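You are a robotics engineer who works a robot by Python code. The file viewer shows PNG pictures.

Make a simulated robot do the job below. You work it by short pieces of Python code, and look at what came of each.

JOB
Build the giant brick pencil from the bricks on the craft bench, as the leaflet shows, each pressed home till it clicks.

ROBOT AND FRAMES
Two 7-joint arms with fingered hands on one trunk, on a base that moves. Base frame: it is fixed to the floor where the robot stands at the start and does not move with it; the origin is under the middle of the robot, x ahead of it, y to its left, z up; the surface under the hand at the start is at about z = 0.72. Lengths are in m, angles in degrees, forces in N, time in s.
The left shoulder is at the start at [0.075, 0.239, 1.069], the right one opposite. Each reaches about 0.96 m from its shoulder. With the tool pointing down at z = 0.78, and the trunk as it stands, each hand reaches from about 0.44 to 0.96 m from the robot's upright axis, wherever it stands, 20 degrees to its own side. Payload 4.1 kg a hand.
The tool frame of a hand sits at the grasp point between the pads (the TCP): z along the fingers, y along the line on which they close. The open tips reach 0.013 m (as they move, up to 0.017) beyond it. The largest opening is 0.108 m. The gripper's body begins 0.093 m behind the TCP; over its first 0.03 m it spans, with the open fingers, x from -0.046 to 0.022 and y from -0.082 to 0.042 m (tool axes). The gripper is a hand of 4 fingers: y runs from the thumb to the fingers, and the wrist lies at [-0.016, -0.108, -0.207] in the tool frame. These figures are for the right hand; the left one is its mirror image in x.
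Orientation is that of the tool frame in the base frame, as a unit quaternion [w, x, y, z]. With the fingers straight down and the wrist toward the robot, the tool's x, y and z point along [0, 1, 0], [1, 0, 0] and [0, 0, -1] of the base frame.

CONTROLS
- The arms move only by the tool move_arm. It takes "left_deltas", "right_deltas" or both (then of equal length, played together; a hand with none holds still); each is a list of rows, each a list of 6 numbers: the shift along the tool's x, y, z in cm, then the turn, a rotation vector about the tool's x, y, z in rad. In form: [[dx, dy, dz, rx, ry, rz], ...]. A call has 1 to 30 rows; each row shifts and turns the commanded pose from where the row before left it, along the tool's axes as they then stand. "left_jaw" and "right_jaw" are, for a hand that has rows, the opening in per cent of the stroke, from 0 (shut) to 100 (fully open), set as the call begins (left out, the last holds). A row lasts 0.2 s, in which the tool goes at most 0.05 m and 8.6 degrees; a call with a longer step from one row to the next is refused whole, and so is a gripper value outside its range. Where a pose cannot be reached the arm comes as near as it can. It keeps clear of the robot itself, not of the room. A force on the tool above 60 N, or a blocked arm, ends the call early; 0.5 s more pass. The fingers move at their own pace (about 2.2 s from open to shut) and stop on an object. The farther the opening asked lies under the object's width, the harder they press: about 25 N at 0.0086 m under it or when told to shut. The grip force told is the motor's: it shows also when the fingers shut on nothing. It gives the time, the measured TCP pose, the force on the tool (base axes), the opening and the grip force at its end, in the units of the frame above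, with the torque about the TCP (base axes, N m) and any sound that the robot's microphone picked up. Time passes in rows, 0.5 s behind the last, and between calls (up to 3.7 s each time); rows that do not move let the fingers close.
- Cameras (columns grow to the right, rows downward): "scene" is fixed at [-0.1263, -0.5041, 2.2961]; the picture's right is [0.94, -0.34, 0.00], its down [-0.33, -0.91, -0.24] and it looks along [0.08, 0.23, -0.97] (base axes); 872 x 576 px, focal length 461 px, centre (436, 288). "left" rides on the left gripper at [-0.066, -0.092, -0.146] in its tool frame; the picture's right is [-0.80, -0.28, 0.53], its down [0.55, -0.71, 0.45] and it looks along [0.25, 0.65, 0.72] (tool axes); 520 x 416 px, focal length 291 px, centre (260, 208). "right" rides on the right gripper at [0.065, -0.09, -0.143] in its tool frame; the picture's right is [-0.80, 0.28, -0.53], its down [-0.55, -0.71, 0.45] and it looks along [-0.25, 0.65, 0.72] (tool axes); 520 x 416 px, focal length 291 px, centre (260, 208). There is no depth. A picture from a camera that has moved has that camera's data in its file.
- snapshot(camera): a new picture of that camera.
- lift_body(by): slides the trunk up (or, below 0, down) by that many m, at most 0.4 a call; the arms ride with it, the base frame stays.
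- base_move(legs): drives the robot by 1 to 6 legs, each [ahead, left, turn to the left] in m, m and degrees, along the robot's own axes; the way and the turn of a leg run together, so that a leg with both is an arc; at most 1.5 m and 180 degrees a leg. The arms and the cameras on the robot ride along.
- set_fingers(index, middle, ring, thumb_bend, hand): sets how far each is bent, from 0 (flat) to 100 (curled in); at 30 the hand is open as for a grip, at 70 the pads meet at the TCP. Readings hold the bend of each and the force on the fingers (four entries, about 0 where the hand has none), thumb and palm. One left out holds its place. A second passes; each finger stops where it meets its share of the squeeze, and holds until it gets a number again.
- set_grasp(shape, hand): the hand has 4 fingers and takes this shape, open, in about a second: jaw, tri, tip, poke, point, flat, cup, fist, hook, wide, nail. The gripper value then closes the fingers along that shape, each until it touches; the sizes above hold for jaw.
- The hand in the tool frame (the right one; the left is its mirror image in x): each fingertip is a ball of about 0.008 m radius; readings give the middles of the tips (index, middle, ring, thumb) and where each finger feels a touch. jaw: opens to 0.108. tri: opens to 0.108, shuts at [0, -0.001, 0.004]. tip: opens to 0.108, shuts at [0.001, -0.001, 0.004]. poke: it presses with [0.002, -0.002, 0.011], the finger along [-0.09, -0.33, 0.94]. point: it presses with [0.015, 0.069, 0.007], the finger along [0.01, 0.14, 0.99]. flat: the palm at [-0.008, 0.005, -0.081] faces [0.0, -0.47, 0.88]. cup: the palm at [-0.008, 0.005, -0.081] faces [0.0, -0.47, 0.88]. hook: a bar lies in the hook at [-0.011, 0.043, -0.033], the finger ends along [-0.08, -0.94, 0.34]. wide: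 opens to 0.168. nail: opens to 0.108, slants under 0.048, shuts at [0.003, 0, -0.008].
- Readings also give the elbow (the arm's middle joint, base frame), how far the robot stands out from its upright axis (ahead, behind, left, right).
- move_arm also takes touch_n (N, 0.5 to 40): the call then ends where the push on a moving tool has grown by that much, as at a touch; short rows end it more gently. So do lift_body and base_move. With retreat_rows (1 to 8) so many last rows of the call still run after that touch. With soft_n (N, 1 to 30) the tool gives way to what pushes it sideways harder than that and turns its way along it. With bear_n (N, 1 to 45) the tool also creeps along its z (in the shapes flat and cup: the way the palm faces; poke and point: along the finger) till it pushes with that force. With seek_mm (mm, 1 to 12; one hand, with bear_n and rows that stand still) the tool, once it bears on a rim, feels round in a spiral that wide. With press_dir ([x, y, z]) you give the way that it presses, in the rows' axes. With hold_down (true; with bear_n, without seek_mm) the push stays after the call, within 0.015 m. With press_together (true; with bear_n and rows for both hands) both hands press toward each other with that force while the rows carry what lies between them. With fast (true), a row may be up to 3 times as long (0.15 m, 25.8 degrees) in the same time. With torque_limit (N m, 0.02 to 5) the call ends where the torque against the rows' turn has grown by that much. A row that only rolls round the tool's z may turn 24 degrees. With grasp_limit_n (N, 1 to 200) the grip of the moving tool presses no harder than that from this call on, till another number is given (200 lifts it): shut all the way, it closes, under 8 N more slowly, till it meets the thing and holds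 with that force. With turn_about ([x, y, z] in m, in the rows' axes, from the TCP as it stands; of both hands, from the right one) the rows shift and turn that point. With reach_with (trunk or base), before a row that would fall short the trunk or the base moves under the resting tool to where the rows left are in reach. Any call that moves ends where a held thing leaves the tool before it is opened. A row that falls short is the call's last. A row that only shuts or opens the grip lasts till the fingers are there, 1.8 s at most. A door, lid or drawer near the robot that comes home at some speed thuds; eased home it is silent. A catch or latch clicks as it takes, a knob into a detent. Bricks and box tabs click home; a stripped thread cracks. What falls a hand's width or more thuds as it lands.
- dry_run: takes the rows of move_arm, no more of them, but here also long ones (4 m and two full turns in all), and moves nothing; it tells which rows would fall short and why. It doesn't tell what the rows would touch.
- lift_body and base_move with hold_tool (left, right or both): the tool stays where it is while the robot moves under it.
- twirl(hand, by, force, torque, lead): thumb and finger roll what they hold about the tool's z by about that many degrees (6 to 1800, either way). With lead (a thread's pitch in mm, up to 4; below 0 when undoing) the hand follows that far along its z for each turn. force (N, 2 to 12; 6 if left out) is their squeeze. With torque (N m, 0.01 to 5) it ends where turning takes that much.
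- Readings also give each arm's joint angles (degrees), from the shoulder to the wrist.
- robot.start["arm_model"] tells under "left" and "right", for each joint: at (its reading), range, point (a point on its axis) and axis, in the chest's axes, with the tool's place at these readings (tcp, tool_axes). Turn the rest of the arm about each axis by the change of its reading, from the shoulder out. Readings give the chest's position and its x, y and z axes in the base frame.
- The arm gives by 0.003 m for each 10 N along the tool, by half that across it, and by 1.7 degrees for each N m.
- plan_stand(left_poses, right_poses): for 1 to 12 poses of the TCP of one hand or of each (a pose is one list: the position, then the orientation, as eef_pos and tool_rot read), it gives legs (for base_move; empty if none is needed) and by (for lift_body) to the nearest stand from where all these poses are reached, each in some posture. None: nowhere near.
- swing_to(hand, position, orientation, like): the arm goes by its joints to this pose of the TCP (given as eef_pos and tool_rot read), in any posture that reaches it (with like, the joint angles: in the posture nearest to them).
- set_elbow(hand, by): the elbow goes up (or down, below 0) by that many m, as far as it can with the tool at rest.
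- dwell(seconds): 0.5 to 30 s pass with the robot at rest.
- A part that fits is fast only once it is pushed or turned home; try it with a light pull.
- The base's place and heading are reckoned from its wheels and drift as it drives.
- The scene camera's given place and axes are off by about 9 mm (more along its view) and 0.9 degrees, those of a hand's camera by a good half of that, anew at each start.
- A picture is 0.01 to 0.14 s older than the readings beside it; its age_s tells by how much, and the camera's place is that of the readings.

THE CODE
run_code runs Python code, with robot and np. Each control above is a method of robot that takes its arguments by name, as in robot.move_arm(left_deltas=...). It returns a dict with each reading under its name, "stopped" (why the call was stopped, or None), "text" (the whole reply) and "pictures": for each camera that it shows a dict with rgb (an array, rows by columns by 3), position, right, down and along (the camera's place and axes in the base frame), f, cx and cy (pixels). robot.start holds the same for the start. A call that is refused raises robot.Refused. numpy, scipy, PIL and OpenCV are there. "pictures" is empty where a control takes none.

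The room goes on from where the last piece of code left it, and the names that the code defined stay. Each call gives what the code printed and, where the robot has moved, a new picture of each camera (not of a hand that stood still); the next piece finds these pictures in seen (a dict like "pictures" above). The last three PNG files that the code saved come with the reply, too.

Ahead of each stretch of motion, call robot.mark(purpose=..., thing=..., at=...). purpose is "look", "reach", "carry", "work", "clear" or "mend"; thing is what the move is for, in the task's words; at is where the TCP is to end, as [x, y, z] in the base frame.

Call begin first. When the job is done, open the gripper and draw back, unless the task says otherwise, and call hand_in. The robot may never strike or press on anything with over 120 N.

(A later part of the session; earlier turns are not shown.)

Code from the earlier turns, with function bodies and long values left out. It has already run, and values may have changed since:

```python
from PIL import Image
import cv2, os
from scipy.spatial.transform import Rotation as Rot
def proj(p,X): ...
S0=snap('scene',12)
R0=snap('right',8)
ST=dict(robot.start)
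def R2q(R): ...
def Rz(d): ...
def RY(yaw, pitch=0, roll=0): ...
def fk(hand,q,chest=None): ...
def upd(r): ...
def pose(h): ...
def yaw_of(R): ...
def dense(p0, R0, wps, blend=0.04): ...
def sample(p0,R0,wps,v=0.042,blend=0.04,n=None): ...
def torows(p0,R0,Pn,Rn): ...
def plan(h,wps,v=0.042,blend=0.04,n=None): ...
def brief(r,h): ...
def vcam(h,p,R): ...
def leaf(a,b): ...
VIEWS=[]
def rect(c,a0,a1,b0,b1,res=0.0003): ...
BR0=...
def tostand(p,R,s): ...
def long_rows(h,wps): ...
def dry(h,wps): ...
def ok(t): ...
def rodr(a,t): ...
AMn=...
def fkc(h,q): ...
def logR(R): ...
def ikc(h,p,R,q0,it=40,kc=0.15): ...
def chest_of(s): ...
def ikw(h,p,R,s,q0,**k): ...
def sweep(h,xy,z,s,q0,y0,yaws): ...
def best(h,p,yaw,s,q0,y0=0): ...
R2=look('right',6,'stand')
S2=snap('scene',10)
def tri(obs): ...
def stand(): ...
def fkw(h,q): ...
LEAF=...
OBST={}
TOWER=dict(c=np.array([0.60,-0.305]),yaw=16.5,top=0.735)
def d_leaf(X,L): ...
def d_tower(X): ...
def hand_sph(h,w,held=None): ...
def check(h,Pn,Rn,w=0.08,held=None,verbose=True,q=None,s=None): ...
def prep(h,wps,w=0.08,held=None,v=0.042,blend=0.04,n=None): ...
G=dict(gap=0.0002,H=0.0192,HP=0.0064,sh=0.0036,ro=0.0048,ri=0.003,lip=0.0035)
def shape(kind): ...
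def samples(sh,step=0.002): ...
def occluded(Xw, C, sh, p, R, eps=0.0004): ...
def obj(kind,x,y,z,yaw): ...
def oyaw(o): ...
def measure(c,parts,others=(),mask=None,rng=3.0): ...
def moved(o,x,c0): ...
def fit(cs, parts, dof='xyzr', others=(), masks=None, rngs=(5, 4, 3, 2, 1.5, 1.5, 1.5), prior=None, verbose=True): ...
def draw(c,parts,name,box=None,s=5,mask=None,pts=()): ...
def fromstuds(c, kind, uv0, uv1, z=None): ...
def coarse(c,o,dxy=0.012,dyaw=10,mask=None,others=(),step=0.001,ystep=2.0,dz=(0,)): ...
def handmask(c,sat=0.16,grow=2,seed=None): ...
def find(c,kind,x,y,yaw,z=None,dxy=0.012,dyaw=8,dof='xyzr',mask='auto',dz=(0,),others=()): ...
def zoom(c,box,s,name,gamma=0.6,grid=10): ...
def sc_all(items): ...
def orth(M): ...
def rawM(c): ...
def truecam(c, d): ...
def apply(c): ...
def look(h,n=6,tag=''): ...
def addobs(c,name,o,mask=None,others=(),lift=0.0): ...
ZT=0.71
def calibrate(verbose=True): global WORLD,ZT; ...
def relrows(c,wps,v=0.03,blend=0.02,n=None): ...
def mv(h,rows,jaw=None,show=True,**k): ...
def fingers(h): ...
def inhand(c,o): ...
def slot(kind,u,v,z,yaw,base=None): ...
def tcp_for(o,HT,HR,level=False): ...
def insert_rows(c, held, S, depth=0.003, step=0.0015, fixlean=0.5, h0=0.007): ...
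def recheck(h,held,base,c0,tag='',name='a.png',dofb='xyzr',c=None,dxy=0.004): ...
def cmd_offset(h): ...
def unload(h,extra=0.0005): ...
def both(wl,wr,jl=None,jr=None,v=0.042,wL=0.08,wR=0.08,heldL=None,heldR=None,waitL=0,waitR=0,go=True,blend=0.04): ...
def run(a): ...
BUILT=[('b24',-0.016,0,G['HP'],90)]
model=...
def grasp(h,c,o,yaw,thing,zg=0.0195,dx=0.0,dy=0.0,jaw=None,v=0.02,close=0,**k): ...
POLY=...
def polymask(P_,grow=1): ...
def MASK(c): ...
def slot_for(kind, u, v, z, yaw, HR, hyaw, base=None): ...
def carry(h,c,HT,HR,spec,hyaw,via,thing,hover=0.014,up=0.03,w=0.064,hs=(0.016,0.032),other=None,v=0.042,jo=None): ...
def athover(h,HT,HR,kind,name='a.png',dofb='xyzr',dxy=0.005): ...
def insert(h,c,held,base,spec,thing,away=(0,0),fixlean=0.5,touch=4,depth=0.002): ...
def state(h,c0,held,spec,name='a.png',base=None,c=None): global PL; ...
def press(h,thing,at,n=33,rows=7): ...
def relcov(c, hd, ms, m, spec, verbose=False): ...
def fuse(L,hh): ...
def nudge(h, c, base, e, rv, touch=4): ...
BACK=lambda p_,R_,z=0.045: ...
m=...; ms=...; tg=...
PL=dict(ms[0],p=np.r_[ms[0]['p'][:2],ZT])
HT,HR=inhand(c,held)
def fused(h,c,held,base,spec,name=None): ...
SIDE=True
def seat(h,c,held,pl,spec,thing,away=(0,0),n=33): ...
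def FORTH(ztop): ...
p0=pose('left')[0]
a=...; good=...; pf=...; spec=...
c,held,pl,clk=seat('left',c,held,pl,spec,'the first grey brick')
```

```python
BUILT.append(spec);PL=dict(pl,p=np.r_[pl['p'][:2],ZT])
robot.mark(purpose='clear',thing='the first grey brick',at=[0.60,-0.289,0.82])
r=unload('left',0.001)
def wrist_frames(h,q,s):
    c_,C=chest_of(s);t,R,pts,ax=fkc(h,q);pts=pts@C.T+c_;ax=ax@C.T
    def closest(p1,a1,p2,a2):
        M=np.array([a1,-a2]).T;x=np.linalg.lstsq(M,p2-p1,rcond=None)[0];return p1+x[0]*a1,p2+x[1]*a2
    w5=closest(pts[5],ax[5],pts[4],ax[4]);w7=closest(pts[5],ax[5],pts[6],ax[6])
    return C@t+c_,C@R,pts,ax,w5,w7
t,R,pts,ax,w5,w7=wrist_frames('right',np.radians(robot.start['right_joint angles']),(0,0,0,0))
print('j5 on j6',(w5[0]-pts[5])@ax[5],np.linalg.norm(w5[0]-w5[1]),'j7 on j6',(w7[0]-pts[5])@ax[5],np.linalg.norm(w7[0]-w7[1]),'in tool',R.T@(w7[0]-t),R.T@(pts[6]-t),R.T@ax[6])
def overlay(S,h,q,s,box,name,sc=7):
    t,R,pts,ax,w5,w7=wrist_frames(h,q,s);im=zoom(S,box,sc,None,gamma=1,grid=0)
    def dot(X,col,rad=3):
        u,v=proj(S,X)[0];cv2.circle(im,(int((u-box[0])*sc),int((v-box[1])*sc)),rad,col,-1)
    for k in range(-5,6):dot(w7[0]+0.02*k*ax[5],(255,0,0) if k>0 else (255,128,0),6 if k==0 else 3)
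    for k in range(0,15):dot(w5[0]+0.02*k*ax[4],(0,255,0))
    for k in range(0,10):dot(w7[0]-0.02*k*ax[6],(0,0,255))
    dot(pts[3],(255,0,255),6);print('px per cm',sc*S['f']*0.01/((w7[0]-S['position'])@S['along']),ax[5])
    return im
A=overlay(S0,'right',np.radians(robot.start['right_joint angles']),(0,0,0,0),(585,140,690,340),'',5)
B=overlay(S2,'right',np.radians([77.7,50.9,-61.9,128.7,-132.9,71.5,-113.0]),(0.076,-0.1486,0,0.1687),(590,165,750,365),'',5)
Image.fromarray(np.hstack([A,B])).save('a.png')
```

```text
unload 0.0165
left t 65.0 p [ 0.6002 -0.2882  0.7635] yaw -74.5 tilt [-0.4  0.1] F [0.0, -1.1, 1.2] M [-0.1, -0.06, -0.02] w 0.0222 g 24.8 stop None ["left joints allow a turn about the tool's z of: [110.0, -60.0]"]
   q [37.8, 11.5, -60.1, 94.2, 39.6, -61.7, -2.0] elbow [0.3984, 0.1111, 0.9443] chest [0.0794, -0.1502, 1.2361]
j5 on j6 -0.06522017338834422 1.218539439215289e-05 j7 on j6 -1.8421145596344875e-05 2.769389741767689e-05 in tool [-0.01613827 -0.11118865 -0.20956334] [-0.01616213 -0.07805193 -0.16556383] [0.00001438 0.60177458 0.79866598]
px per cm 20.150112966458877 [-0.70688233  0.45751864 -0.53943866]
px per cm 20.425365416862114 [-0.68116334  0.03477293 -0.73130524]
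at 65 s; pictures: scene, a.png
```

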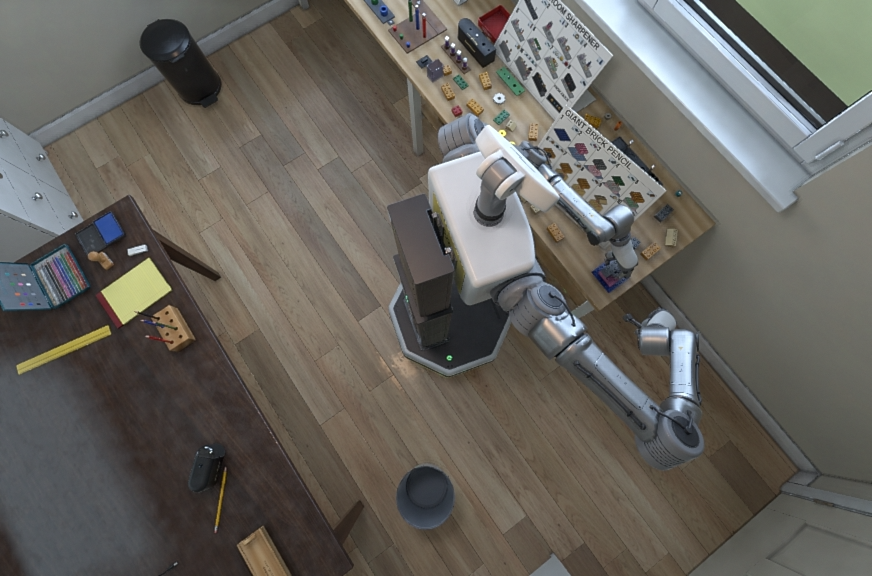

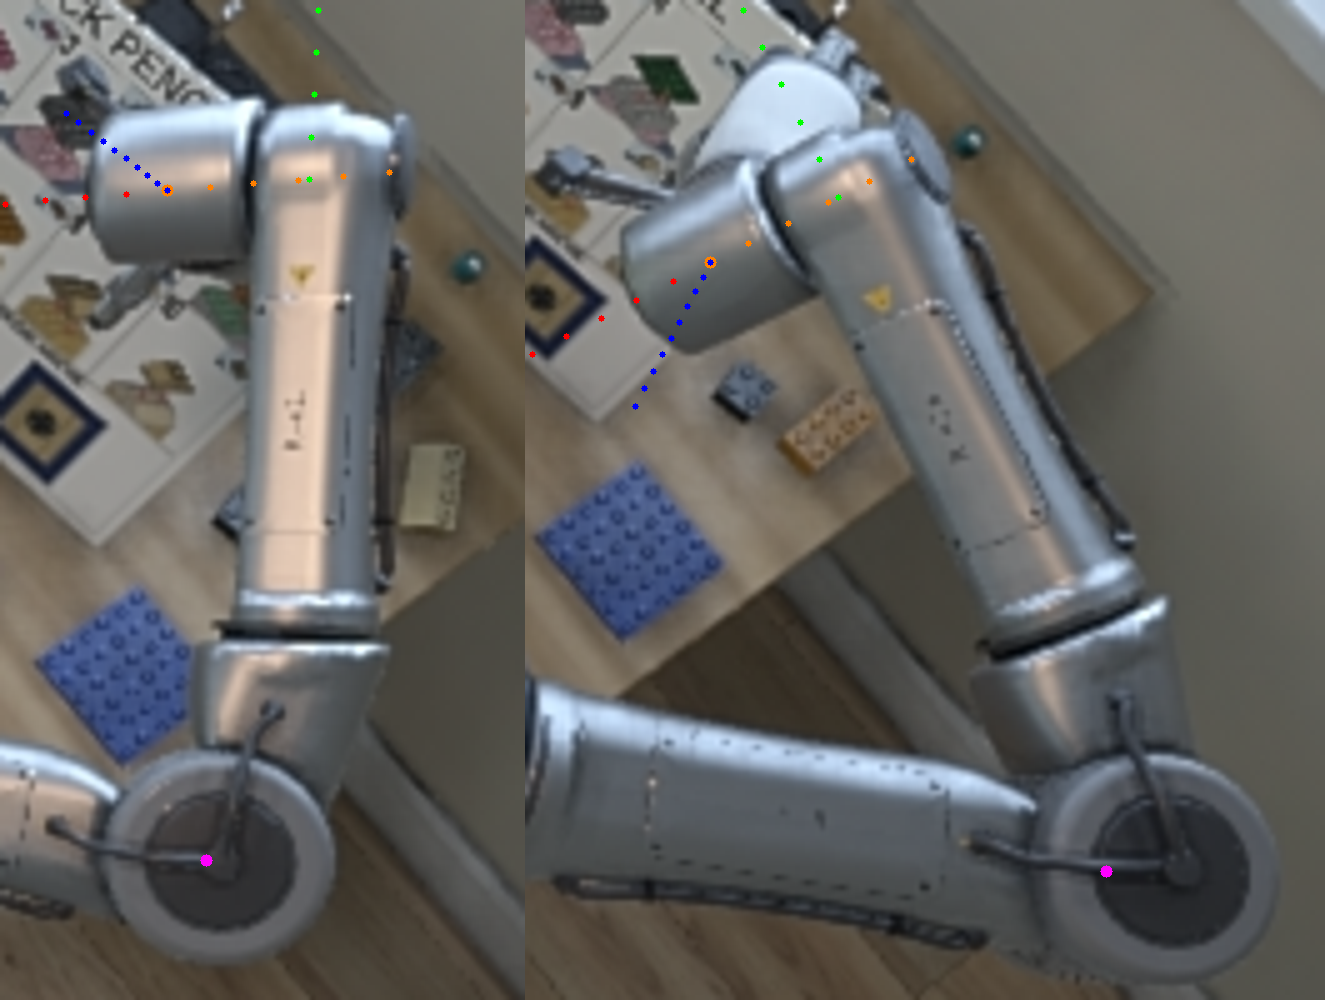

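```python
def arm_sph(h,q,s):
    t,R,pts,ax,w5,w7=wrist_frames(h,q,s);W=w7[0];o=(w5[0]-W)/0.0652;F=w5[0];e=pts[4]
    S=[np.r_[W-0.012*o,0.046],np.r_[W+0.02*o,0.044],np.r_[W+0.08*o,0.044]]+[np.r_[F+k*(e-F),0.042] for k in np.linspace(0,1,9)]+[np.r_[e+k*(pts[3]-e),0.058] for k in (0.3,0.65,1)]+[np.r_[pts[2]+k*(pts[3]-pts[2]),0.058] for k in np.linspace(0,1,7)]
    return np.array(S)
def hand_sph(h,w,held=None):
    S=[];y=w/2+0.008;k=0.022+0.6*y
    for x in (0.009,-0.01):
        S+=[(x,y,0.004,0.009),(x,(y+k)/2+0.003,-0.014,0.01),(x,k,-0.032,0.011),(x,0.04,-0.06,0.013),(x,0.028,-0.088,0.016)]
    S+=[(-0.03,0.028,-0.088,0.016),(-0.03,0.03,-0.05,0.014),(-0.028,0.005,-0.045,0.012)]
    S+=[(-0.004,-y,0.003,0.009),(-0.005,-(y+0.045)/2,-0.02,0.011),(-0.005,-0.045,-0.045,0.013),(-0.005,-0.04,-0.08,0.022),(-0.012,-0.02,-0.112,0.04),(-0.013,-0.045,-0.13,0.042),(-0.015,-0.075,-0.165,0.04),(0.065,-0.095,-0.148,0.022),(0.074,-0.1,-0.157,0.02),(0.035,-0.095,-0.17,0.015)]
    if held is not None:
        for sx in (-1,0,1):
            for sy in (-1,0,1): S.append((sx*(held[0]-0.006),sy*(held[1]-0.006),0.011,0.008))
    S=np.array(S,float)
    if h=='left':S[:,0]*=-1
    return S
def check(h,Pn,Rn,w=0.08,held=None,verbose=True,q=None,s=None):
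    S=hand_sph(h,w,held);q=np.radians(ST[h+'_joint angles']) if q is None else q;s=stand() if s is None else s;out={};mm=(999,0)
    for i,(p,R) in enumerate(zip(Pn,Rn)):
        q,e,m,pts=ikw(h,p,R,s,q,it=12,kc=0.05)
        if e>0.002:m=-1000*e
        if m<mm[0]:mm=(round(m),i)
        arm=arm_sph(h,q,s)
        for part,X,rad in (('hand',S[:,:3]@R.T+p,S[:,3]),('arm',arm[:,:3],arm[:,3])):
            D={k:d_leaf(X,L) for k,L in LEAF.items()};D['tower']=d_tower(X);D['wall']=0.93-X[:,:2]@[0.959,0.284]
            for k,(x,y,r_,top) in OBST.items(): D[k]=np.hypot(np.maximum(np.hypot(X[:,0]-x,X[:,1]-y)-r_,0),np.maximum(X[:,2]-top,0))
            if part=='arm':D['table']=X[:,2]-ZT
            for k,d in D.items():
                v=(d-rad).min()
                if v<out.get((part,k),(9,))[0]:out[(part,k)]=(round(float(v),3),i,int((d-rad).argmin()))
    check.q=q
    if verbose:print(h,'rows',len(Pn),'margin',mm,'q',np.degrees(q).round(0),{k[0]+'-'+k[1]:v for k,v in out.items() if v[0]<0.06})
    return out,mm
TOWER['top']=ZT+G['HP']+2*G['H']+G['sh']
s0=stand();g2=np.array([0.8797,-0.1534,ZT+0.018])
print('TR corner from parked camera',tri([(R0,287,173),(R2,294,252)]))
for dz in (0.168,0.06):
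  for roll in (0,-10,-15,-20,10):
    R=RY(23.3,0,roll);print('dz',dz,'roll',roll,'wrist',(g2+R@[-0.016,-0.108,-0.207]).round(3),end=' ')
    q,e,m,pts=ikw('right',g2+[0,-0.1,0.1],R,(s0[0],s0[1],0,dz),np.radians(ST['right_joint angles']),it=60)
    Pn=[g2+[0,-0.1*k,0.1*k] for k in (1,0.6,0.3,0)];check('right',Pn,[R]*4,0.078,q=q,s=(s0[0],s0[1],0,dz))
```

```text
TR corner from parked camera (array([ 0.7577, -0.1469,  0.9858]), [0.0005, 0.0005])
dz 0.168 roll 0 wrist [ 0.787 -0.211  0.946] right rows 4 margin (-89, 3) q [  66.    8.  -80.   15.  -86.   28. -172.] {'hand-pencil': (0.001, 2, 21), 'arm-pencil': (0.012, 3, 0)}
dz 0.168 roll -10 wrist [ 0.773 -0.178  0.945] right rows 4 margin (3, 3) q [  71.    7.  -95.   18.  -96.   28. -169.] {'hand-pencil': (-0.012, 1, 21), 'arm-pencil': (-0.023, 3, 0)}
dz 0.168 roll -15 wrist [ 0.765 -0.161  0.943] right rows 4 margin (10, 3) q [  73.    5.  -99.   18. -103.   30. -162.] {'hand-pencil': (-0.013, 1, 21), 'arm-pencil': (-0.034, 3, 0)}
dz 0.168 roll -20 wrist [ 0.758 -0.145  0.939] right rows 4 margin (15, 3) q [  74.    2. -101.   17. -109.   32. -157.] {'hand-pencil': (-0.007, 1, 21), 'arm-pencil': (-0.033, 3, 0)}
dz 0.168 roll 10 wrist [ 0.801 -0.244  0.94 ] right rows 4 margin (-221, 3) q [  64.    4.  -58.    3.  -79.   32. -172.] {'hand-pencil': (0.017, 2, 21), 'arm-pencil': (0.056, 3, 0)}
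dz 0.06 roll 0 wrist [ 0.787 -0.211  0.946] right rows 4 margin (5, 0) q [  77.   21.  -88.   40.  -95.   35. -164.] {'hand-pencil': (0.001, 2, 21), 'arm-pencil': (0.011, 3, 0)}
dz 0.06 roll -10 wrist [ 0.773 -0.178  0.945] right rows 4 margin (16, 0) q [  83.   19.  -98.   42. -103.   37. -152.] {'hand-pencil': (-0.012, 1, 21), 'arm-pencil': (-0.022, 3, 0)}
dz 0.06 roll -15 wrist [ 0.765 -0.161  0.943] right rows 4 margin (22, 0) q [  85.   17. -101.   42. -107.   39. -147.] {'hand-pencil': (-0.013, 1, 21), 'arm-pencil': (-0.035, 3, 0)}
dz 0.06 roll -20 wrist [ 0.758 -0.145  0.939] right rows 4 margin (26, 0) q [  86.   14. -104.   42. -111.   41. -144.] {'hand-pencil': (-0.007, 1, 21), 'arm-pencil': (-0.034, 3, 0)}
dz 0.06 roll 10 wrist [ 0.801 -0.244  0.94 ] right rows 4 margin (-30, 3) q [  70.   22.  -72.   37.  -90.   37. -172.] {'hand-pencil': (0.017, 2, 21), 'arm-pencil': (0.047, 3, 0)}
at 65 s; pictures: none, as the robot has not moved
```

```python
def evalpose(h,p,R,s,q0):
    bestv=None
    for qq in q0:
        q,e,m,pts=ikw(h,p,R,s,np.radians(qq),it=50)
        if e>0.002:continue
        A=arm_sph(h,q,s);cl=min((d_leaf(A[:,:3],L)-A[:,3]).min() for L in LEAF.values());ct=(d_tower(A[:,:3])-A[:,3]).min()
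        if bestv is None or m>bestv[0]:bestv=(round(m),round(cl*1000),round(ct*1000),np.degrees(q).round(0).astype(int).tolist())
    return bestv
Q0=[[70,40,-85,90,-140,50,-120],[80,20,-95,50,-100,35,-150]]
s4=np.array([0.8625,-0.247,ZT+0.016])
for s in [(0.076,-0.149,0,0.06),(0.076,-0.149,0,-0.03),(0.16,-0.149,0,0.168),(0.2,-0.149,0,0.168),(0.2,-0.25,0,0.168),(0.25,-0.3,0,0.168),(0.16,-0.149,15,0.168),(0.076,-0.149,25,0.168),(0.16,-0.3,20,0.168),(0.2,-0.2,20,0.1)]:
    print(s,'\n   g2 r0',evalpose('right',g2,RY(23.3),s,Q0),' r10',evalpose('right',g2,RY(23.3,0,10),s,Q0),'\n   s4b',evalpose('right',s4,RY(56),s,Q0),' r-10',evalpose('right',s4,RY(56,0,-10),s,Q0))
```

```text
(0.076, -0.149, 0, 0.06) 
   g2 r0 (8, 11, 193, [77, 22, -89, 41, -94, 34, -164])  r10 None 
   s4b None  r-10 None
(0.076, -0.149, 0, -0.03) 
   g2 r0 (12, 11, 193, [84, 28, -88, 49, -93, 41, -160])  r10 (3, 47, 170, [77, 28, -76, 46, -89, 42, -169]) 
   s4b None  r-10 None
(0.16, -0.149, 0, 0.168) 
   g2 r0 (42, 14, 188, [76, 22, -105, 54, -113, 25, -130])  r10 (17, 47, 191, [68, 25, -95, 51, -95, 21, -155]) 
   s4b None  r-10 None
(0.2, -0.149, 0, 0.168) 
   g2 r0 (36, 17, 186, [75, 25, -101, 67, -128, 32, -117])  r10 (44, 50, 187, [73, 28, -103, 63, -112, 19, -128]) 
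   s4b None  r-10 (21, 128, 168, [85, 31, -126, 72, -128, 3, -133])
(0.2, -0.25, 0, 0.168) 
   g2 r0 (35, 17, 186, [78, 12, -103, 54, -122, 33, -117])  r10 (38, 50, 187, [75, 15, -102, 53, -111, 23, -126]) 
   s4b None  r-10 (21, 128, 168, [87, 19, -126, 66, -120, 7, -133])
(0.25, -0.3, 0, 0.168) 
   g2 r0 (30, 19, 186, [80, 7, -104, 60, -129, 39, -105])  r10 (35, 53, 185, [76, 12, -99, 60, -127, 31, -108]) 
   s4b (1, 150, 192, [75, 24, -108, 67, -94, 15, -171])  r-10 (31, 129, 168, [81, 21, -110, 75, -133, 24, -131])
(0.16, -0.149, 15, 0.168) 
   g2 r0 (30, 18, 186, [69, 44, -97, 74, -134, 33, -112])  r10 (44, 51, 186, [66, 47, -97, 70, -120, 21, -122]) 
   s4b (11, 159, 190, [84, 44, -136, 71, -135, -12, -114])  r-10 (28, 128, 168, [77, 52, -119, 78, -131, 6, -137])
(0.076, -0.149, 25, 0.168) 
   g2 r0 (45, 15, 187, [67, 51, -102, 61, -115, 21, -127])  r10 (14, 47, 192, [55, 54, -85, 57, -91, 18, -158]) 
   s4b (8, 143, 191, [79, 50, -139, 59, -143, -21, -102])  r-10 (14, 130, 168, [79, 54, -133, 66, -134, -7, -121])
(0.16, -0.3, 20, 0.168) 
   g2 r0 (35, 19, 186, [74, 31, -102, 63, -129, 36, -104])  r10 (39, 53, 185, [70, 35, -98, 63, -125, 27, -109]) 
   s4b None  r-10 (33, 128, 168, [74, 44, -108, 76, -131, 19, -134])
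(0.2, -0.2, 20, 0.1) 
   g2 r0 (27, 19, 186, [69, 52, -89, 92, -137, 48, -105])  r10 (31, 54, 185, [66, 55, -88, 90, -133, 37, -106]) 
   s4b (18, 157, 190, [89, 58, -129, 91, -125, 2, -127])  r-10 (30, 127, 168, [73, 65, -102, 98, -134, 24, -138])
at 65 s; pictures: none, as the robot has not moved
```

```python
p_,R_=pose('left');hpL=np.array([0.468,0.418,0.795]);Rg2=RY(23.3,0,10);hpR=np.array([0.785,-0.275,0.81])
a,good=both(BACK(p_,R_,0.04)[:-1]+[((0.465,0.19,0.925),RY(-72)),((0.455,0.36,0.88),RY(-15)),(hpL,RY(26))],[((0.70,-0.40,0.86),RY(20,0,5)),(hpR,Rg2)],jl=74,jr=74,waitL=2,waitR=7,v=0.046,blend=0.03,wL=0.06)
qR_=check.q;s1=(s0[0]+0.10,s0[1],0,s0[3])
g2=np.array([0.8797,-0.1534,ZT+0.016])
Pn,Rn=sample(hpR+[0.1,0,0],Rg2,[(g2+[0.008,-0.022,0.036],Rg2),(g2,Rg2)],0.015,0.02);check('right',Pn,Rn,0.08,q=qR_,s=s1)
print(dry('right',[((0.70,-0.40,0.86),RY(20,0,5)),(hpR,Rg2),(g2+[0.008-0.1,-0.022,0.036],Rg2),(g2-[0.1,0,0],Rg2)])[:200])
```

```text
left rows 26 margin (-128, 17) q [  47.   99. -117.  113.  -22.  -34.  143.] {'hand-pencil': (0.043, 14, 5), 'hand-tower': (-0.001, 0, 0), 'hand-spools': (0.049, 25, 13)}
right rows 9 margin (11, 8) q [  70.   45.  -93.   69.  -90.   23. -161.] {}
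rows 28 dry: every row is in reach
right rows 12 margin (12, 0) q [  70.   26.  -98.   55. -101.   20. -145.] {'hand-pencil': (0.017, 8, 21), 'arm-pencil': (0.048, 11, 0)}
every row is in reach
right fingertips at the last pose, as now bent (base frame): [[0.808, -0.13, 0.734], [0.816, -0.146, 0.731], [0.788, -0.189, 0.791], [0.749, -0.168, 0.733]]
at 65 s; pictures: scene
```

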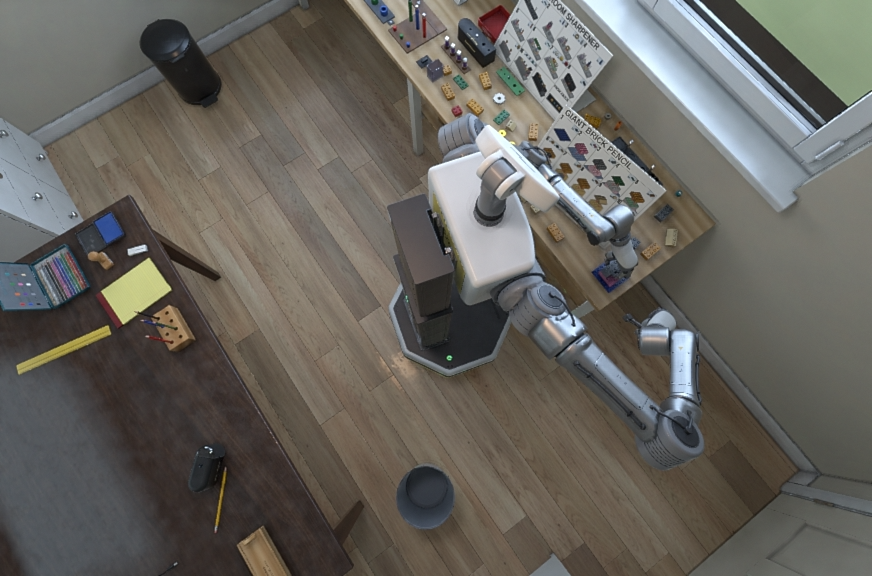

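```python
def ikc(h,p,R,q0,it=40,kc=0.15):
    q=np.array(q0,float);lim=AMn[h]['lim'];mid=lim.mean(1);half=(lim[:,1]-lim[:,0])/2;ws=np.array([1,1,1,0.1,1,1,1])
    for k in range(it):
        t,Rt,pts,axs=fkc(h,q);e=np.r_[p-t,0.3*logR(R@Rt.T)]
        J=np.vstack([np.cross(axs,t-pts).T,0.3*axs.T]);x=(q-mid)/half;g=-ws*x**5*(kc if k<it-4 else 0);act=np.ones(7)
        for rep in range(2):
            Ja=J*act;Jp=Ja.T@np.linalg.inv(Ja@Ja.T+2e-4*np.eye(6));dq=Jp@e+act*((np.eye(7)-Jp@Ja)@(g*act));m=np.abs(dq).max()
            if m>0.2:dq*=0.2/m
            bad=((q<=lim[:,0]+1e-6)&(dq<0))|((q>=lim[:,1]-1e-6)&(dq>0))
            if not bad.any():break
            act=act*~bad
        q=np.clip(q+dq,lim[:,0],lim[:,1])
    t,Rt,pts,axs=fkc(h,q);err=np.linalg.norm(np.r_[p-t,0.3*logR(R@Rt.T)])
    return q,err,np.degrees(np.minimum(q-lim[:,0],lim[:,1]-q)).min(),pts
a,good=both(BACK(p_,R_,0.04)+[((0.455,0.35,0.89),RY(-48)),((0.465,0.41,0.83),RY(5)),(hpL,RY(26))],[((0.70,-0.40,0.86),RY(20,0,5)),(hpR,Rg2)],jl=74,jr=74,waitL=2,waitR=7,v=0.046,blend=0.03,wL=0.06)
if good:
    robot.mark(purpose='reach',thing='the second grey brick and the first green plate',at=list(hpR))
    r=run(a)
    cL=look('left',8,'green1');tgL=find(cL,'p24',*WORLD['green1'],dxy=0.005,dyaw=3);draw(cL,[tgL],'b.png')
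    cr=look('right',8,'gray2');print(cr['pc'])
```

```text
left rows 27 margin (-60, 26) q [-66. 138.   1. 120. 164.  33. -15.] {'hand-pencil': (0.052, 13, 5), 'hand-tower': (-0.001, 0, 0), 'hand-spools': (0.049, 26, 13)}
right rows 9 margin (11, 8) q [  69.   45.  -93.   69.  -90.   23. -161.] {}
rows 29 dry: every row is in reach
left t 73.6 p [0.4654 0.4168 0.7981] yaw 25.8 tilt [-0.3  0. ] F [0.7, -1.0, 0.1] M [0.01, -0.03, -0.01] w 0.0766 g 0.0 stop None ["left joints allow a turn about the tool's z of: [50.0, -230.0]", "right joints allow a turn about the tool's z of: [0.0, 0.0]"]
   q [-25.9, 46.3, 6.0, 120.8, 21.5, -61.6, 42.5] elbow [0.0183, 0.3631, 0.9966] chest [0.0781, -0.148, 1.2383]
right t 73.6 p [ 0.7863 -0.2733  0.8094] yaw 23.1 tilt [ 0.1 10.1] F [0.0, 0.8, -0.8] M [-0.01, 0.0, 0.02] w 0.0797 g 0.1 stop None ["left joints allow a turn about the tool's z of: [50.0, -230.0]", "right joints allow a turn about the tool's z of: [0.0, 0.0]"]
   q [68.3, 45.0, -90.9, 68.1, -91.1, 23.6, -161.9] elbow [0.4927, -0.5674, 1.1686] chest [0.0781, -0.148, 1.2383]
p24 [0.4765 0.4165 0.7207] yaw 25.84 lean [0. 0.] inl 316/323 rms 0.18 sd [0.11 0.17 0.37 0.12]
[ 0.78697211 -0.27368131  0.81027058]
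at 74 s; pictures: scene, right, left, b.png
```

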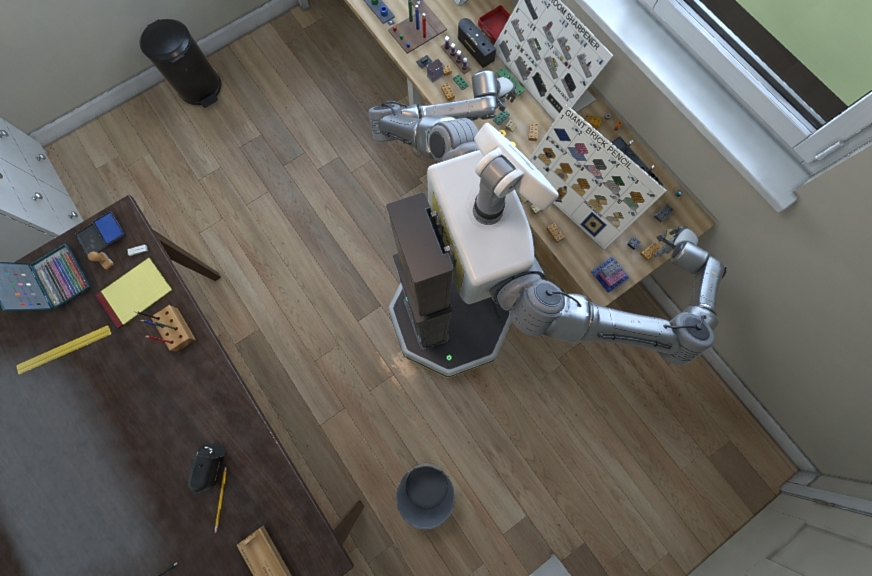

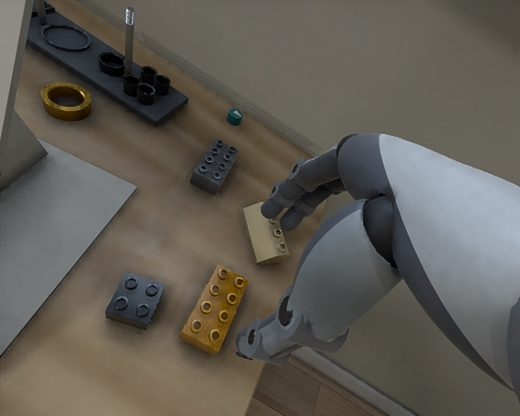

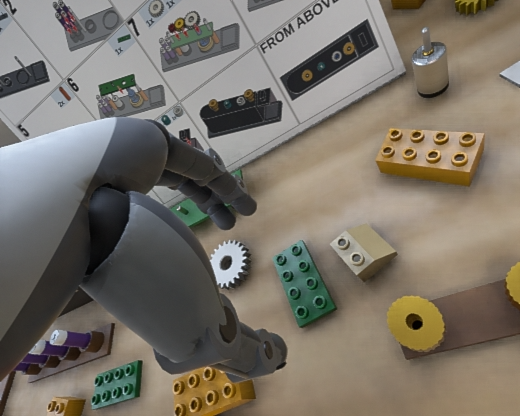

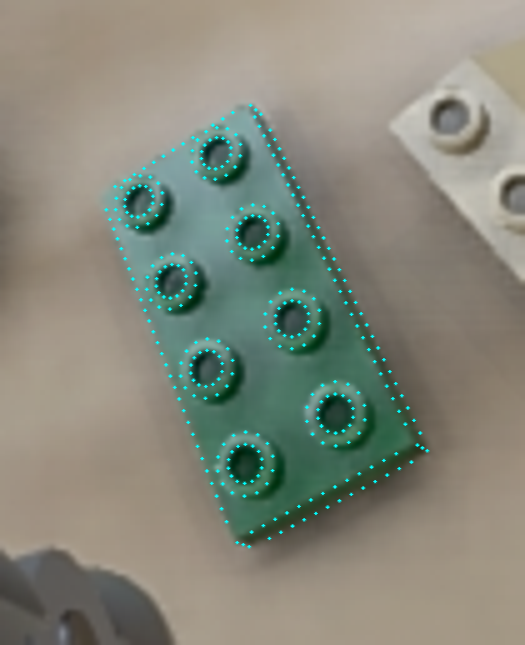

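```python
m=handmask(cr)
for nm,kind in (('blk','b22'),('oB','b24'),('gray2','b24'),('s4b','s4')):
    o=find(cr,kind,*WORLD[nm],mask=None if nm in('blk','gray2') else m,dxy=0.005,dyaw=4,dof='xyzr');WORLD[nm]=BR0[nm]=(o['p'][0],o['p'][1],oyaw(o))
robot.mark(purpose='reach',thing='the second grey brick',at=[0.886,-0.273,0.81])
r=upd(robot.base_move(legs=[[0.10,0,0]]));brief(r,'right');print(r['robot x, y, heading'])
c=look('right',8,'gray2');tg=find(c,'b24',*WORLD['gray2'],mask=None,dxy=0.005,dyaw=4);draw(c,[tg],'a.png')
g2=tg['p']+[0,0,0.0165];Rg2=RY(oyaw(tg),0,10)
Pn,Rn=sample(c['pc'],c['Rc'],[(g2+[0.008,-0.024,0.036],Rg2),(g2,Rg2)],0.018,0.02);check('right',Pn,Rn,0.08)
rows=torows(c['pc'],c['Rc'],Pn,Rn);print(robot.dry_run(right_deltas=rows)['text'])
```

```text
b22 [ 0.7299 -0.2215  0.7195] yaw 29.75 lean [0. 0.] inl 157/191 rms 0.26 sd [0.16 0.15 0.68 0.26]
b24 [ 0.7725 -0.2682  0.7216] yaw 19.58 lean [0. 0.] inl 317/357 rms 0.22 sd [0.16 0.04 0.41 0.12]
b24 [ 0.8843 -0.1526  0.719 ] yaw 23.18 lean [0. 0.] inl 288/326 rms 0.26 sd [0.63 0.38 0.76 0.18]
s4 [ 0.8697 -0.2478  0.7161] yaw -123.21 lean [0. 0.] inl 159/188 rms 0.25 sd [0.8  0.11 1.12 0.29]
right t 75.2 p [ 0.8863 -0.2734  0.8076] yaw 23.3 tilt [ 0.3 10.2] F [-0.5, -0.1, -0.1] M [0.0, 0.01, -0.03] w 0.0797 g 0.1 stop None []
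   q [68.2, 44.9, -90.9, 68.0, -90.9, 23.6, -162.0] elbow [0.5888, -0.5644, 1.17] chest [0.18, -0.147, 1.2378]
[0.177, -0.1506, -0.0]
b24 [ 0.8809 -0.154   0.7211] yaw 23.13 lean [0. 0.] inl 333/353 rms 0.21 sd [0.2  0.24 0.48 0.14]
right rows 10 margin (11, 0) q [  70.   27.  -98.   55. -101.   20. -146.] {'hand-pencil': (0.018, 6, 21), 'arm-pencil': (0.049, 9, 0)}
every row is in reach
right fingertips at the last pose, as now bent (base frame): [[0.92, -0.124, 0.736], [0.928, -0.141, 0.732], [0.888, -0.19, 0.792], [0.839, -0.175, 0.734]]
at 75 s; pictures: scene, right, left, a.png
```

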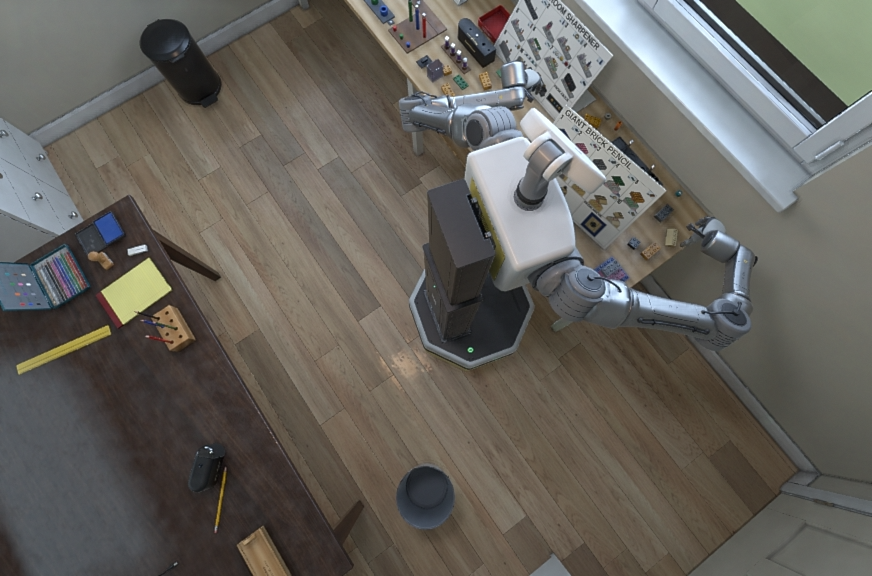

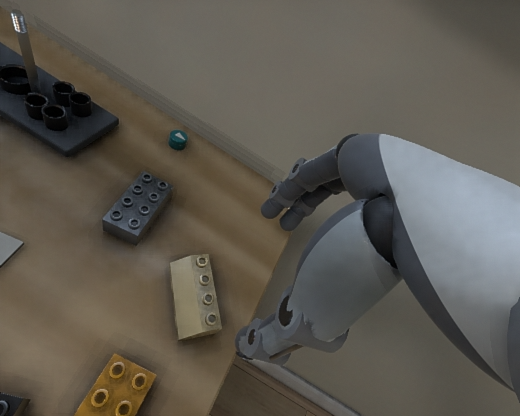

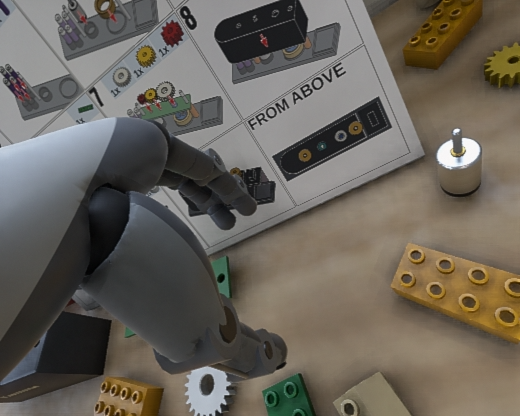

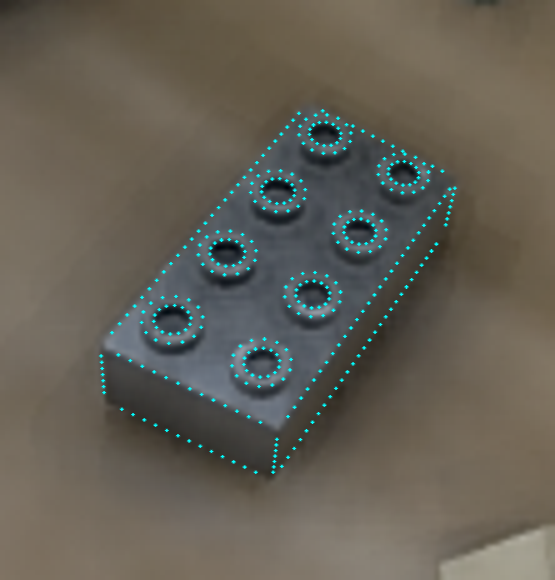

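```python
g2=tg['p']+[0,0,0.0168]+Rz(oyaw(tg))@[0.0005,-0.0013,0]
rows=relrows(c,[(g2+[0.008,-0.024,0.036],Rg2),(g2,Rg2)],v=0.018,blend=0.02)
robot.mark(purpose='reach',thing='the second grey brick',at=list(g2))
r=mv('right',rows);fingers('right')
c=look('right',6,'gray2 down');q=fit(c,coarse(c,tg,0.004,2,step=0.0005),'xyzr',rngs=(2,1.5,1.5));inhand(c,q)
t_=c['Rc'].T@(q['p']+[0,0,0.0128]-c['pc']);print(t_)
if not r['stopped'] and max(r['right_finger forces'])<1 and abs(t_[0])<0.003 and abs(t_[1])<0.004:
    r=mv('right',[[0]*6],jaw=0);fingers('right')
    c=look('right',6,'gray2 held');zoom(c,(170,150,380,380),4,'b.png')
```

```text
right t 77.6 p [ 0.8822 -0.1541  0.7381] yaw 23.3 tilt [ 0.2 10.1] F [0.4, -0.4, 0.9] M [0.0, 0.0, 0.01] w 0.0797 g 0.0 stop None ["right joints allow a turn about the tool's z of: [0.0, 0.0]"]
   q [67.8, 26.6, -93.7, 54.3, -101.0, 21.6, -149.4] elbow [0.6171, -0.4546, 1.1209] chest [0.177, -0.1465, 1.237]
    {'bend': [40.0, 40.0, 95.0, 41.0], 'finger forces': [0.1, 0.0, 0.0, 0.0, 0.0, 0.0], 'fingertips': [[0.0089, 0.0469, 0.0042], [-0.0087, 0.0475, 0.0036], [-0.0267, -0.0081, -0.0603], [-0.005, -0.048, 0.0032]], 'touch': [[0.0091, 0.0138, 0.0046], [-0.0097, 0.0157, 0.0029], None, [-0.0006, -0.0172, 0.0029]]}
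b24 [ 0.883  -0.1522  0.7208] yaw 23.30 lean [0. 0.] inl 325/348 rms 0.26 sd [0.19 0.04 0.3  0.11]
  in hand [-2.5  0.4 17. ] z axis [10.03 -0.1 ] x axis angle 89.92
[-0.00028715  0.0003611   0.00444168]
right t 78.9 p [ 0.8822 -0.1543  0.7384] yaw 23.3 tilt [ 0.2 10.1] F [0.5, 0.4, 0.3] M [-0.01, 0.0, 0.0] w 0.058 g 25.3 stop None ["right joints allow a turn about the tool's z of: [0.0, 0.0]"]
   q [67.8, 26.6, -93.7, 54.3, -101.0, 21.6, -149.3] elbow [0.6171, -0.4546, 1.1209] chest [0.1769, -0.1465, 1.237]
    {'bend': [48.0, 48.0, 97.0, 49.0], 'finger forces': [8.6, 8.4, 0.0, 0.1, 17.0, 0.0], 'fingertips': [[0.0096, 0.0377, 0.0041], [-0.0089, 0.0364, 0.0032], [-0.0268, -0.0078, -0.0621], [-0.0041, -0.0372, 0.0037]], 'touch': [[0.0101, 0.0326, 0.0045], [-0.0092, 0.0308, 0.0041], None, [-0.0035, -0.0313, 0.0029]]}
at 79 s; pictures: scene, right, b.png
```

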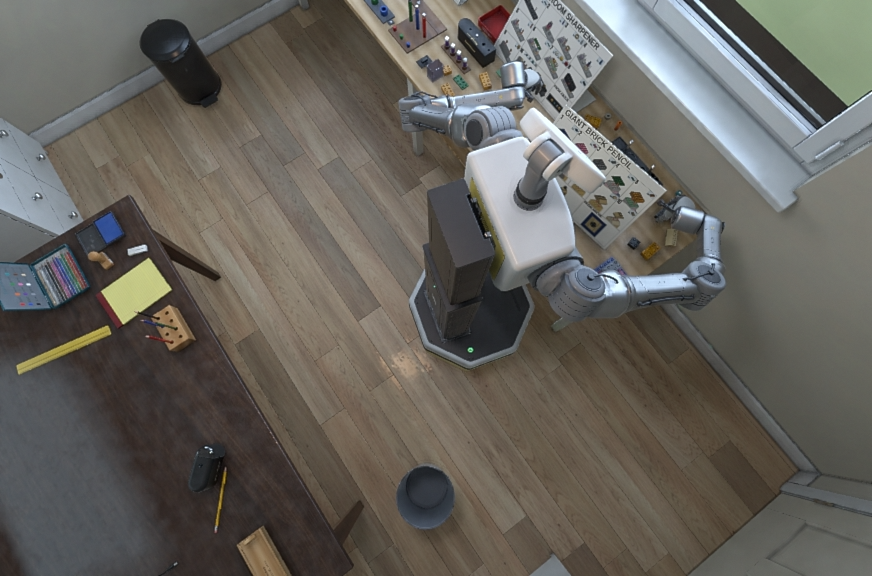

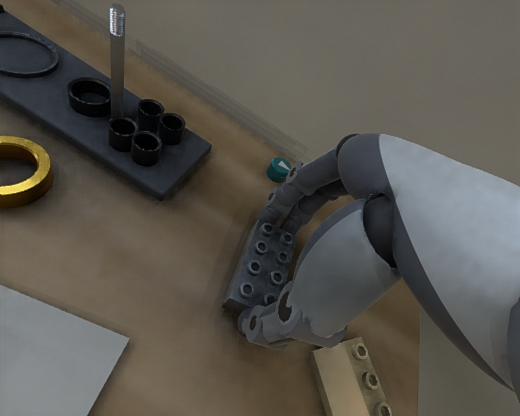

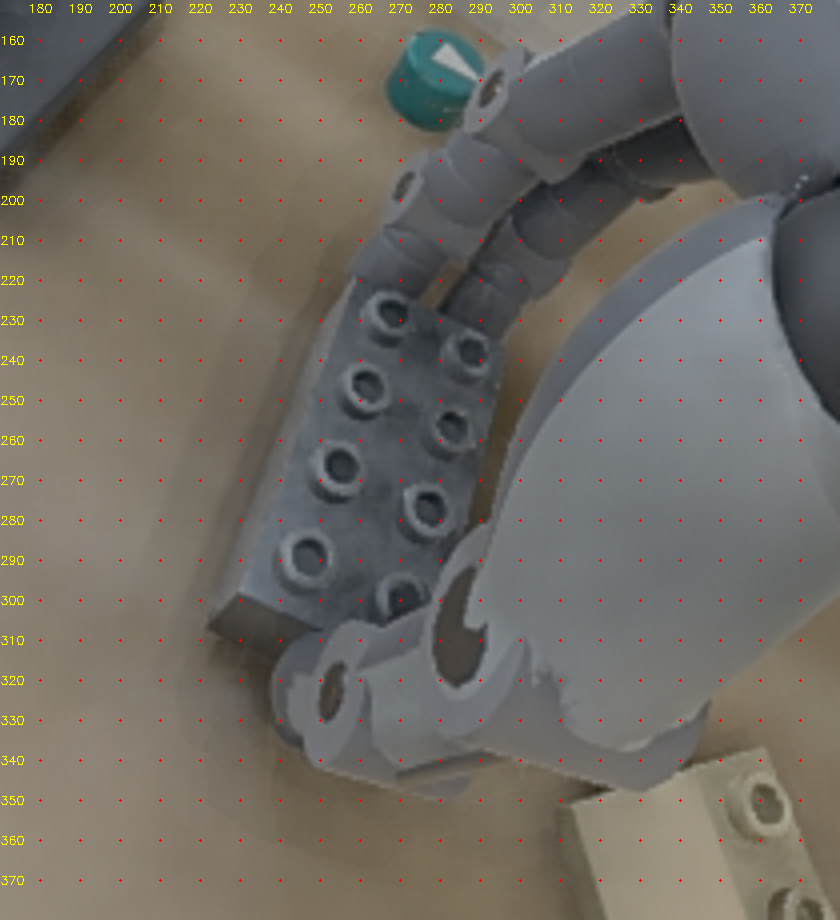

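```python
POLY[('right',55)]=[(520,150),(380,132),(345,135),(335,150),(300,160),(286,175),(283,186),(270,192),(266,206),(257,219),(295,233),(312,218),(325,215),(305,238),(294,265),(290,280),(280,292),(277,303),(258,305),(250,308),(240,315),(237,325),(243,337),(250,343),(280,351),(330,349),(347,335),(380,300),(520,400)]
held=fit(c,coarse(c,q,0.003,2,MASK(c),step=0.0005,ystep=1),'xyzrt',masks=MASK(c),rngs=(2,1.5,1.5));HT,HR=inhand(c,held)
spec=('b24',0,-0.016,G['HP']+G['H'],0);spec=spec[:4]+(slot_for(*spec,HR,16),);S=slot(*spec);pf,Rf=tcp_for(S,HT,HR);print(spec,pf,yaw_of(Rf),Rf[:,2])
p0,R0_=pose('right');mid=pf+[0.1+0.002,-0.003,0.055]
a,good=both(None,[(p0+[0.006,-0.012,0.034],R0_),((0.875,-0.26,0.81),R0_),(mid,Rf)],wR=0.064,heldR=(0.016,0.032),v=0.035,blend=0.025)
if good:
    robot.mark(purpose='carry',thing='the second grey brick',at=list(pf))
    r=run(a)
    r=upd(robot.base_move(legs=[[-0.10,0,0]]));brief(r,'right');print(r['robot x, y, heading'])
    c,held,pl=athover('right',HT,HR,'b24',dxy=0.007)
```

```text
b24 [ 0.8825 -0.1526  0.7213] yaw 23.41 lean [-0.22  0.92] inl 282/296 rms 0.23 sd [0.35 0.04 0.51 0.32 0.36 0.13]
  in hand [-2.5 -0.2 16.8] z axis [10.91  0.07] x axis angle 89.87
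('b24', 0, -0.016, 0.025599999999999998, 0) [ 0.60854567 -0.31531583  0.76338347] 15.628854523260982 [-0.05008674  0.18363844 -0.98171699]
right rows 11 margin (20, 3) q [  59.   64.  -83.  111. -140.   39. -108.] {'hand-pencil': (0.016, 1, 21), 'hand-tower': (0.045, 10, 13), 'arm-pencil': (0.054, 0, 0)}
rows 11 dry: every row is in reach
right t 81.6 p [ 0.7078 -0.3169  0.8171] yaw 15.4 tilt [-0.6 10.7] F [0.7, 0.5, 0.4] M [0.0, 0.01, 0.03] w 0.0534 g 25.0 stop None ["right joints allow a turn about the tool's z of: [360.0, -120.0]"]
   q [58.2, 63.4, -82.1, 112.2, -142.5, 40.2, -107.0] elbow [0.5049, -0.6736, 1.1832] chest [0.1764, -0.1476, 1.2375]
right t 83.4 p [ 0.6096 -0.3173  0.8176] yaw 15.2 tilt [-0.2 10.9] F [-0.1, -0.7, 0.5] M [0.0, 0.02, 0.03] w 0.0531 g 25.1 stop None []
   q [58.4, 63.3, -82.3, 111.8, -142.0, 39.8, -107.2] elbow [0.4091, -0.6705, 1.1834] chest [0.0775, -0.147, 1.2375]
[0.0735, -0.1478, -0.1]
b24 [ 0.6089 -0.3166  0.8001] yaw 16.43 lean [-0.32 -0.54] inl 275/300 rms 0.22 sd [0.29 0.05 0.43 0.28 0.32 0.13]
  in hand [-2.1 -0.  17.4] z axis [10.44 -0.1 ] x axis angle 88.96
p66 [ 0.6011 -0.2987  0.7227] yaw 14.89 lean [0. 0.] inl 865/991 rms 0.25 sd [0.07 0.03 0.17 0.05]
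  rel to base mm [  2.9 -19.3  77.3] yaw 1.54 pc [ 0.6091 -0.3178  0.8176]
at 83 s; pictures: scene, right, left, a.png
```

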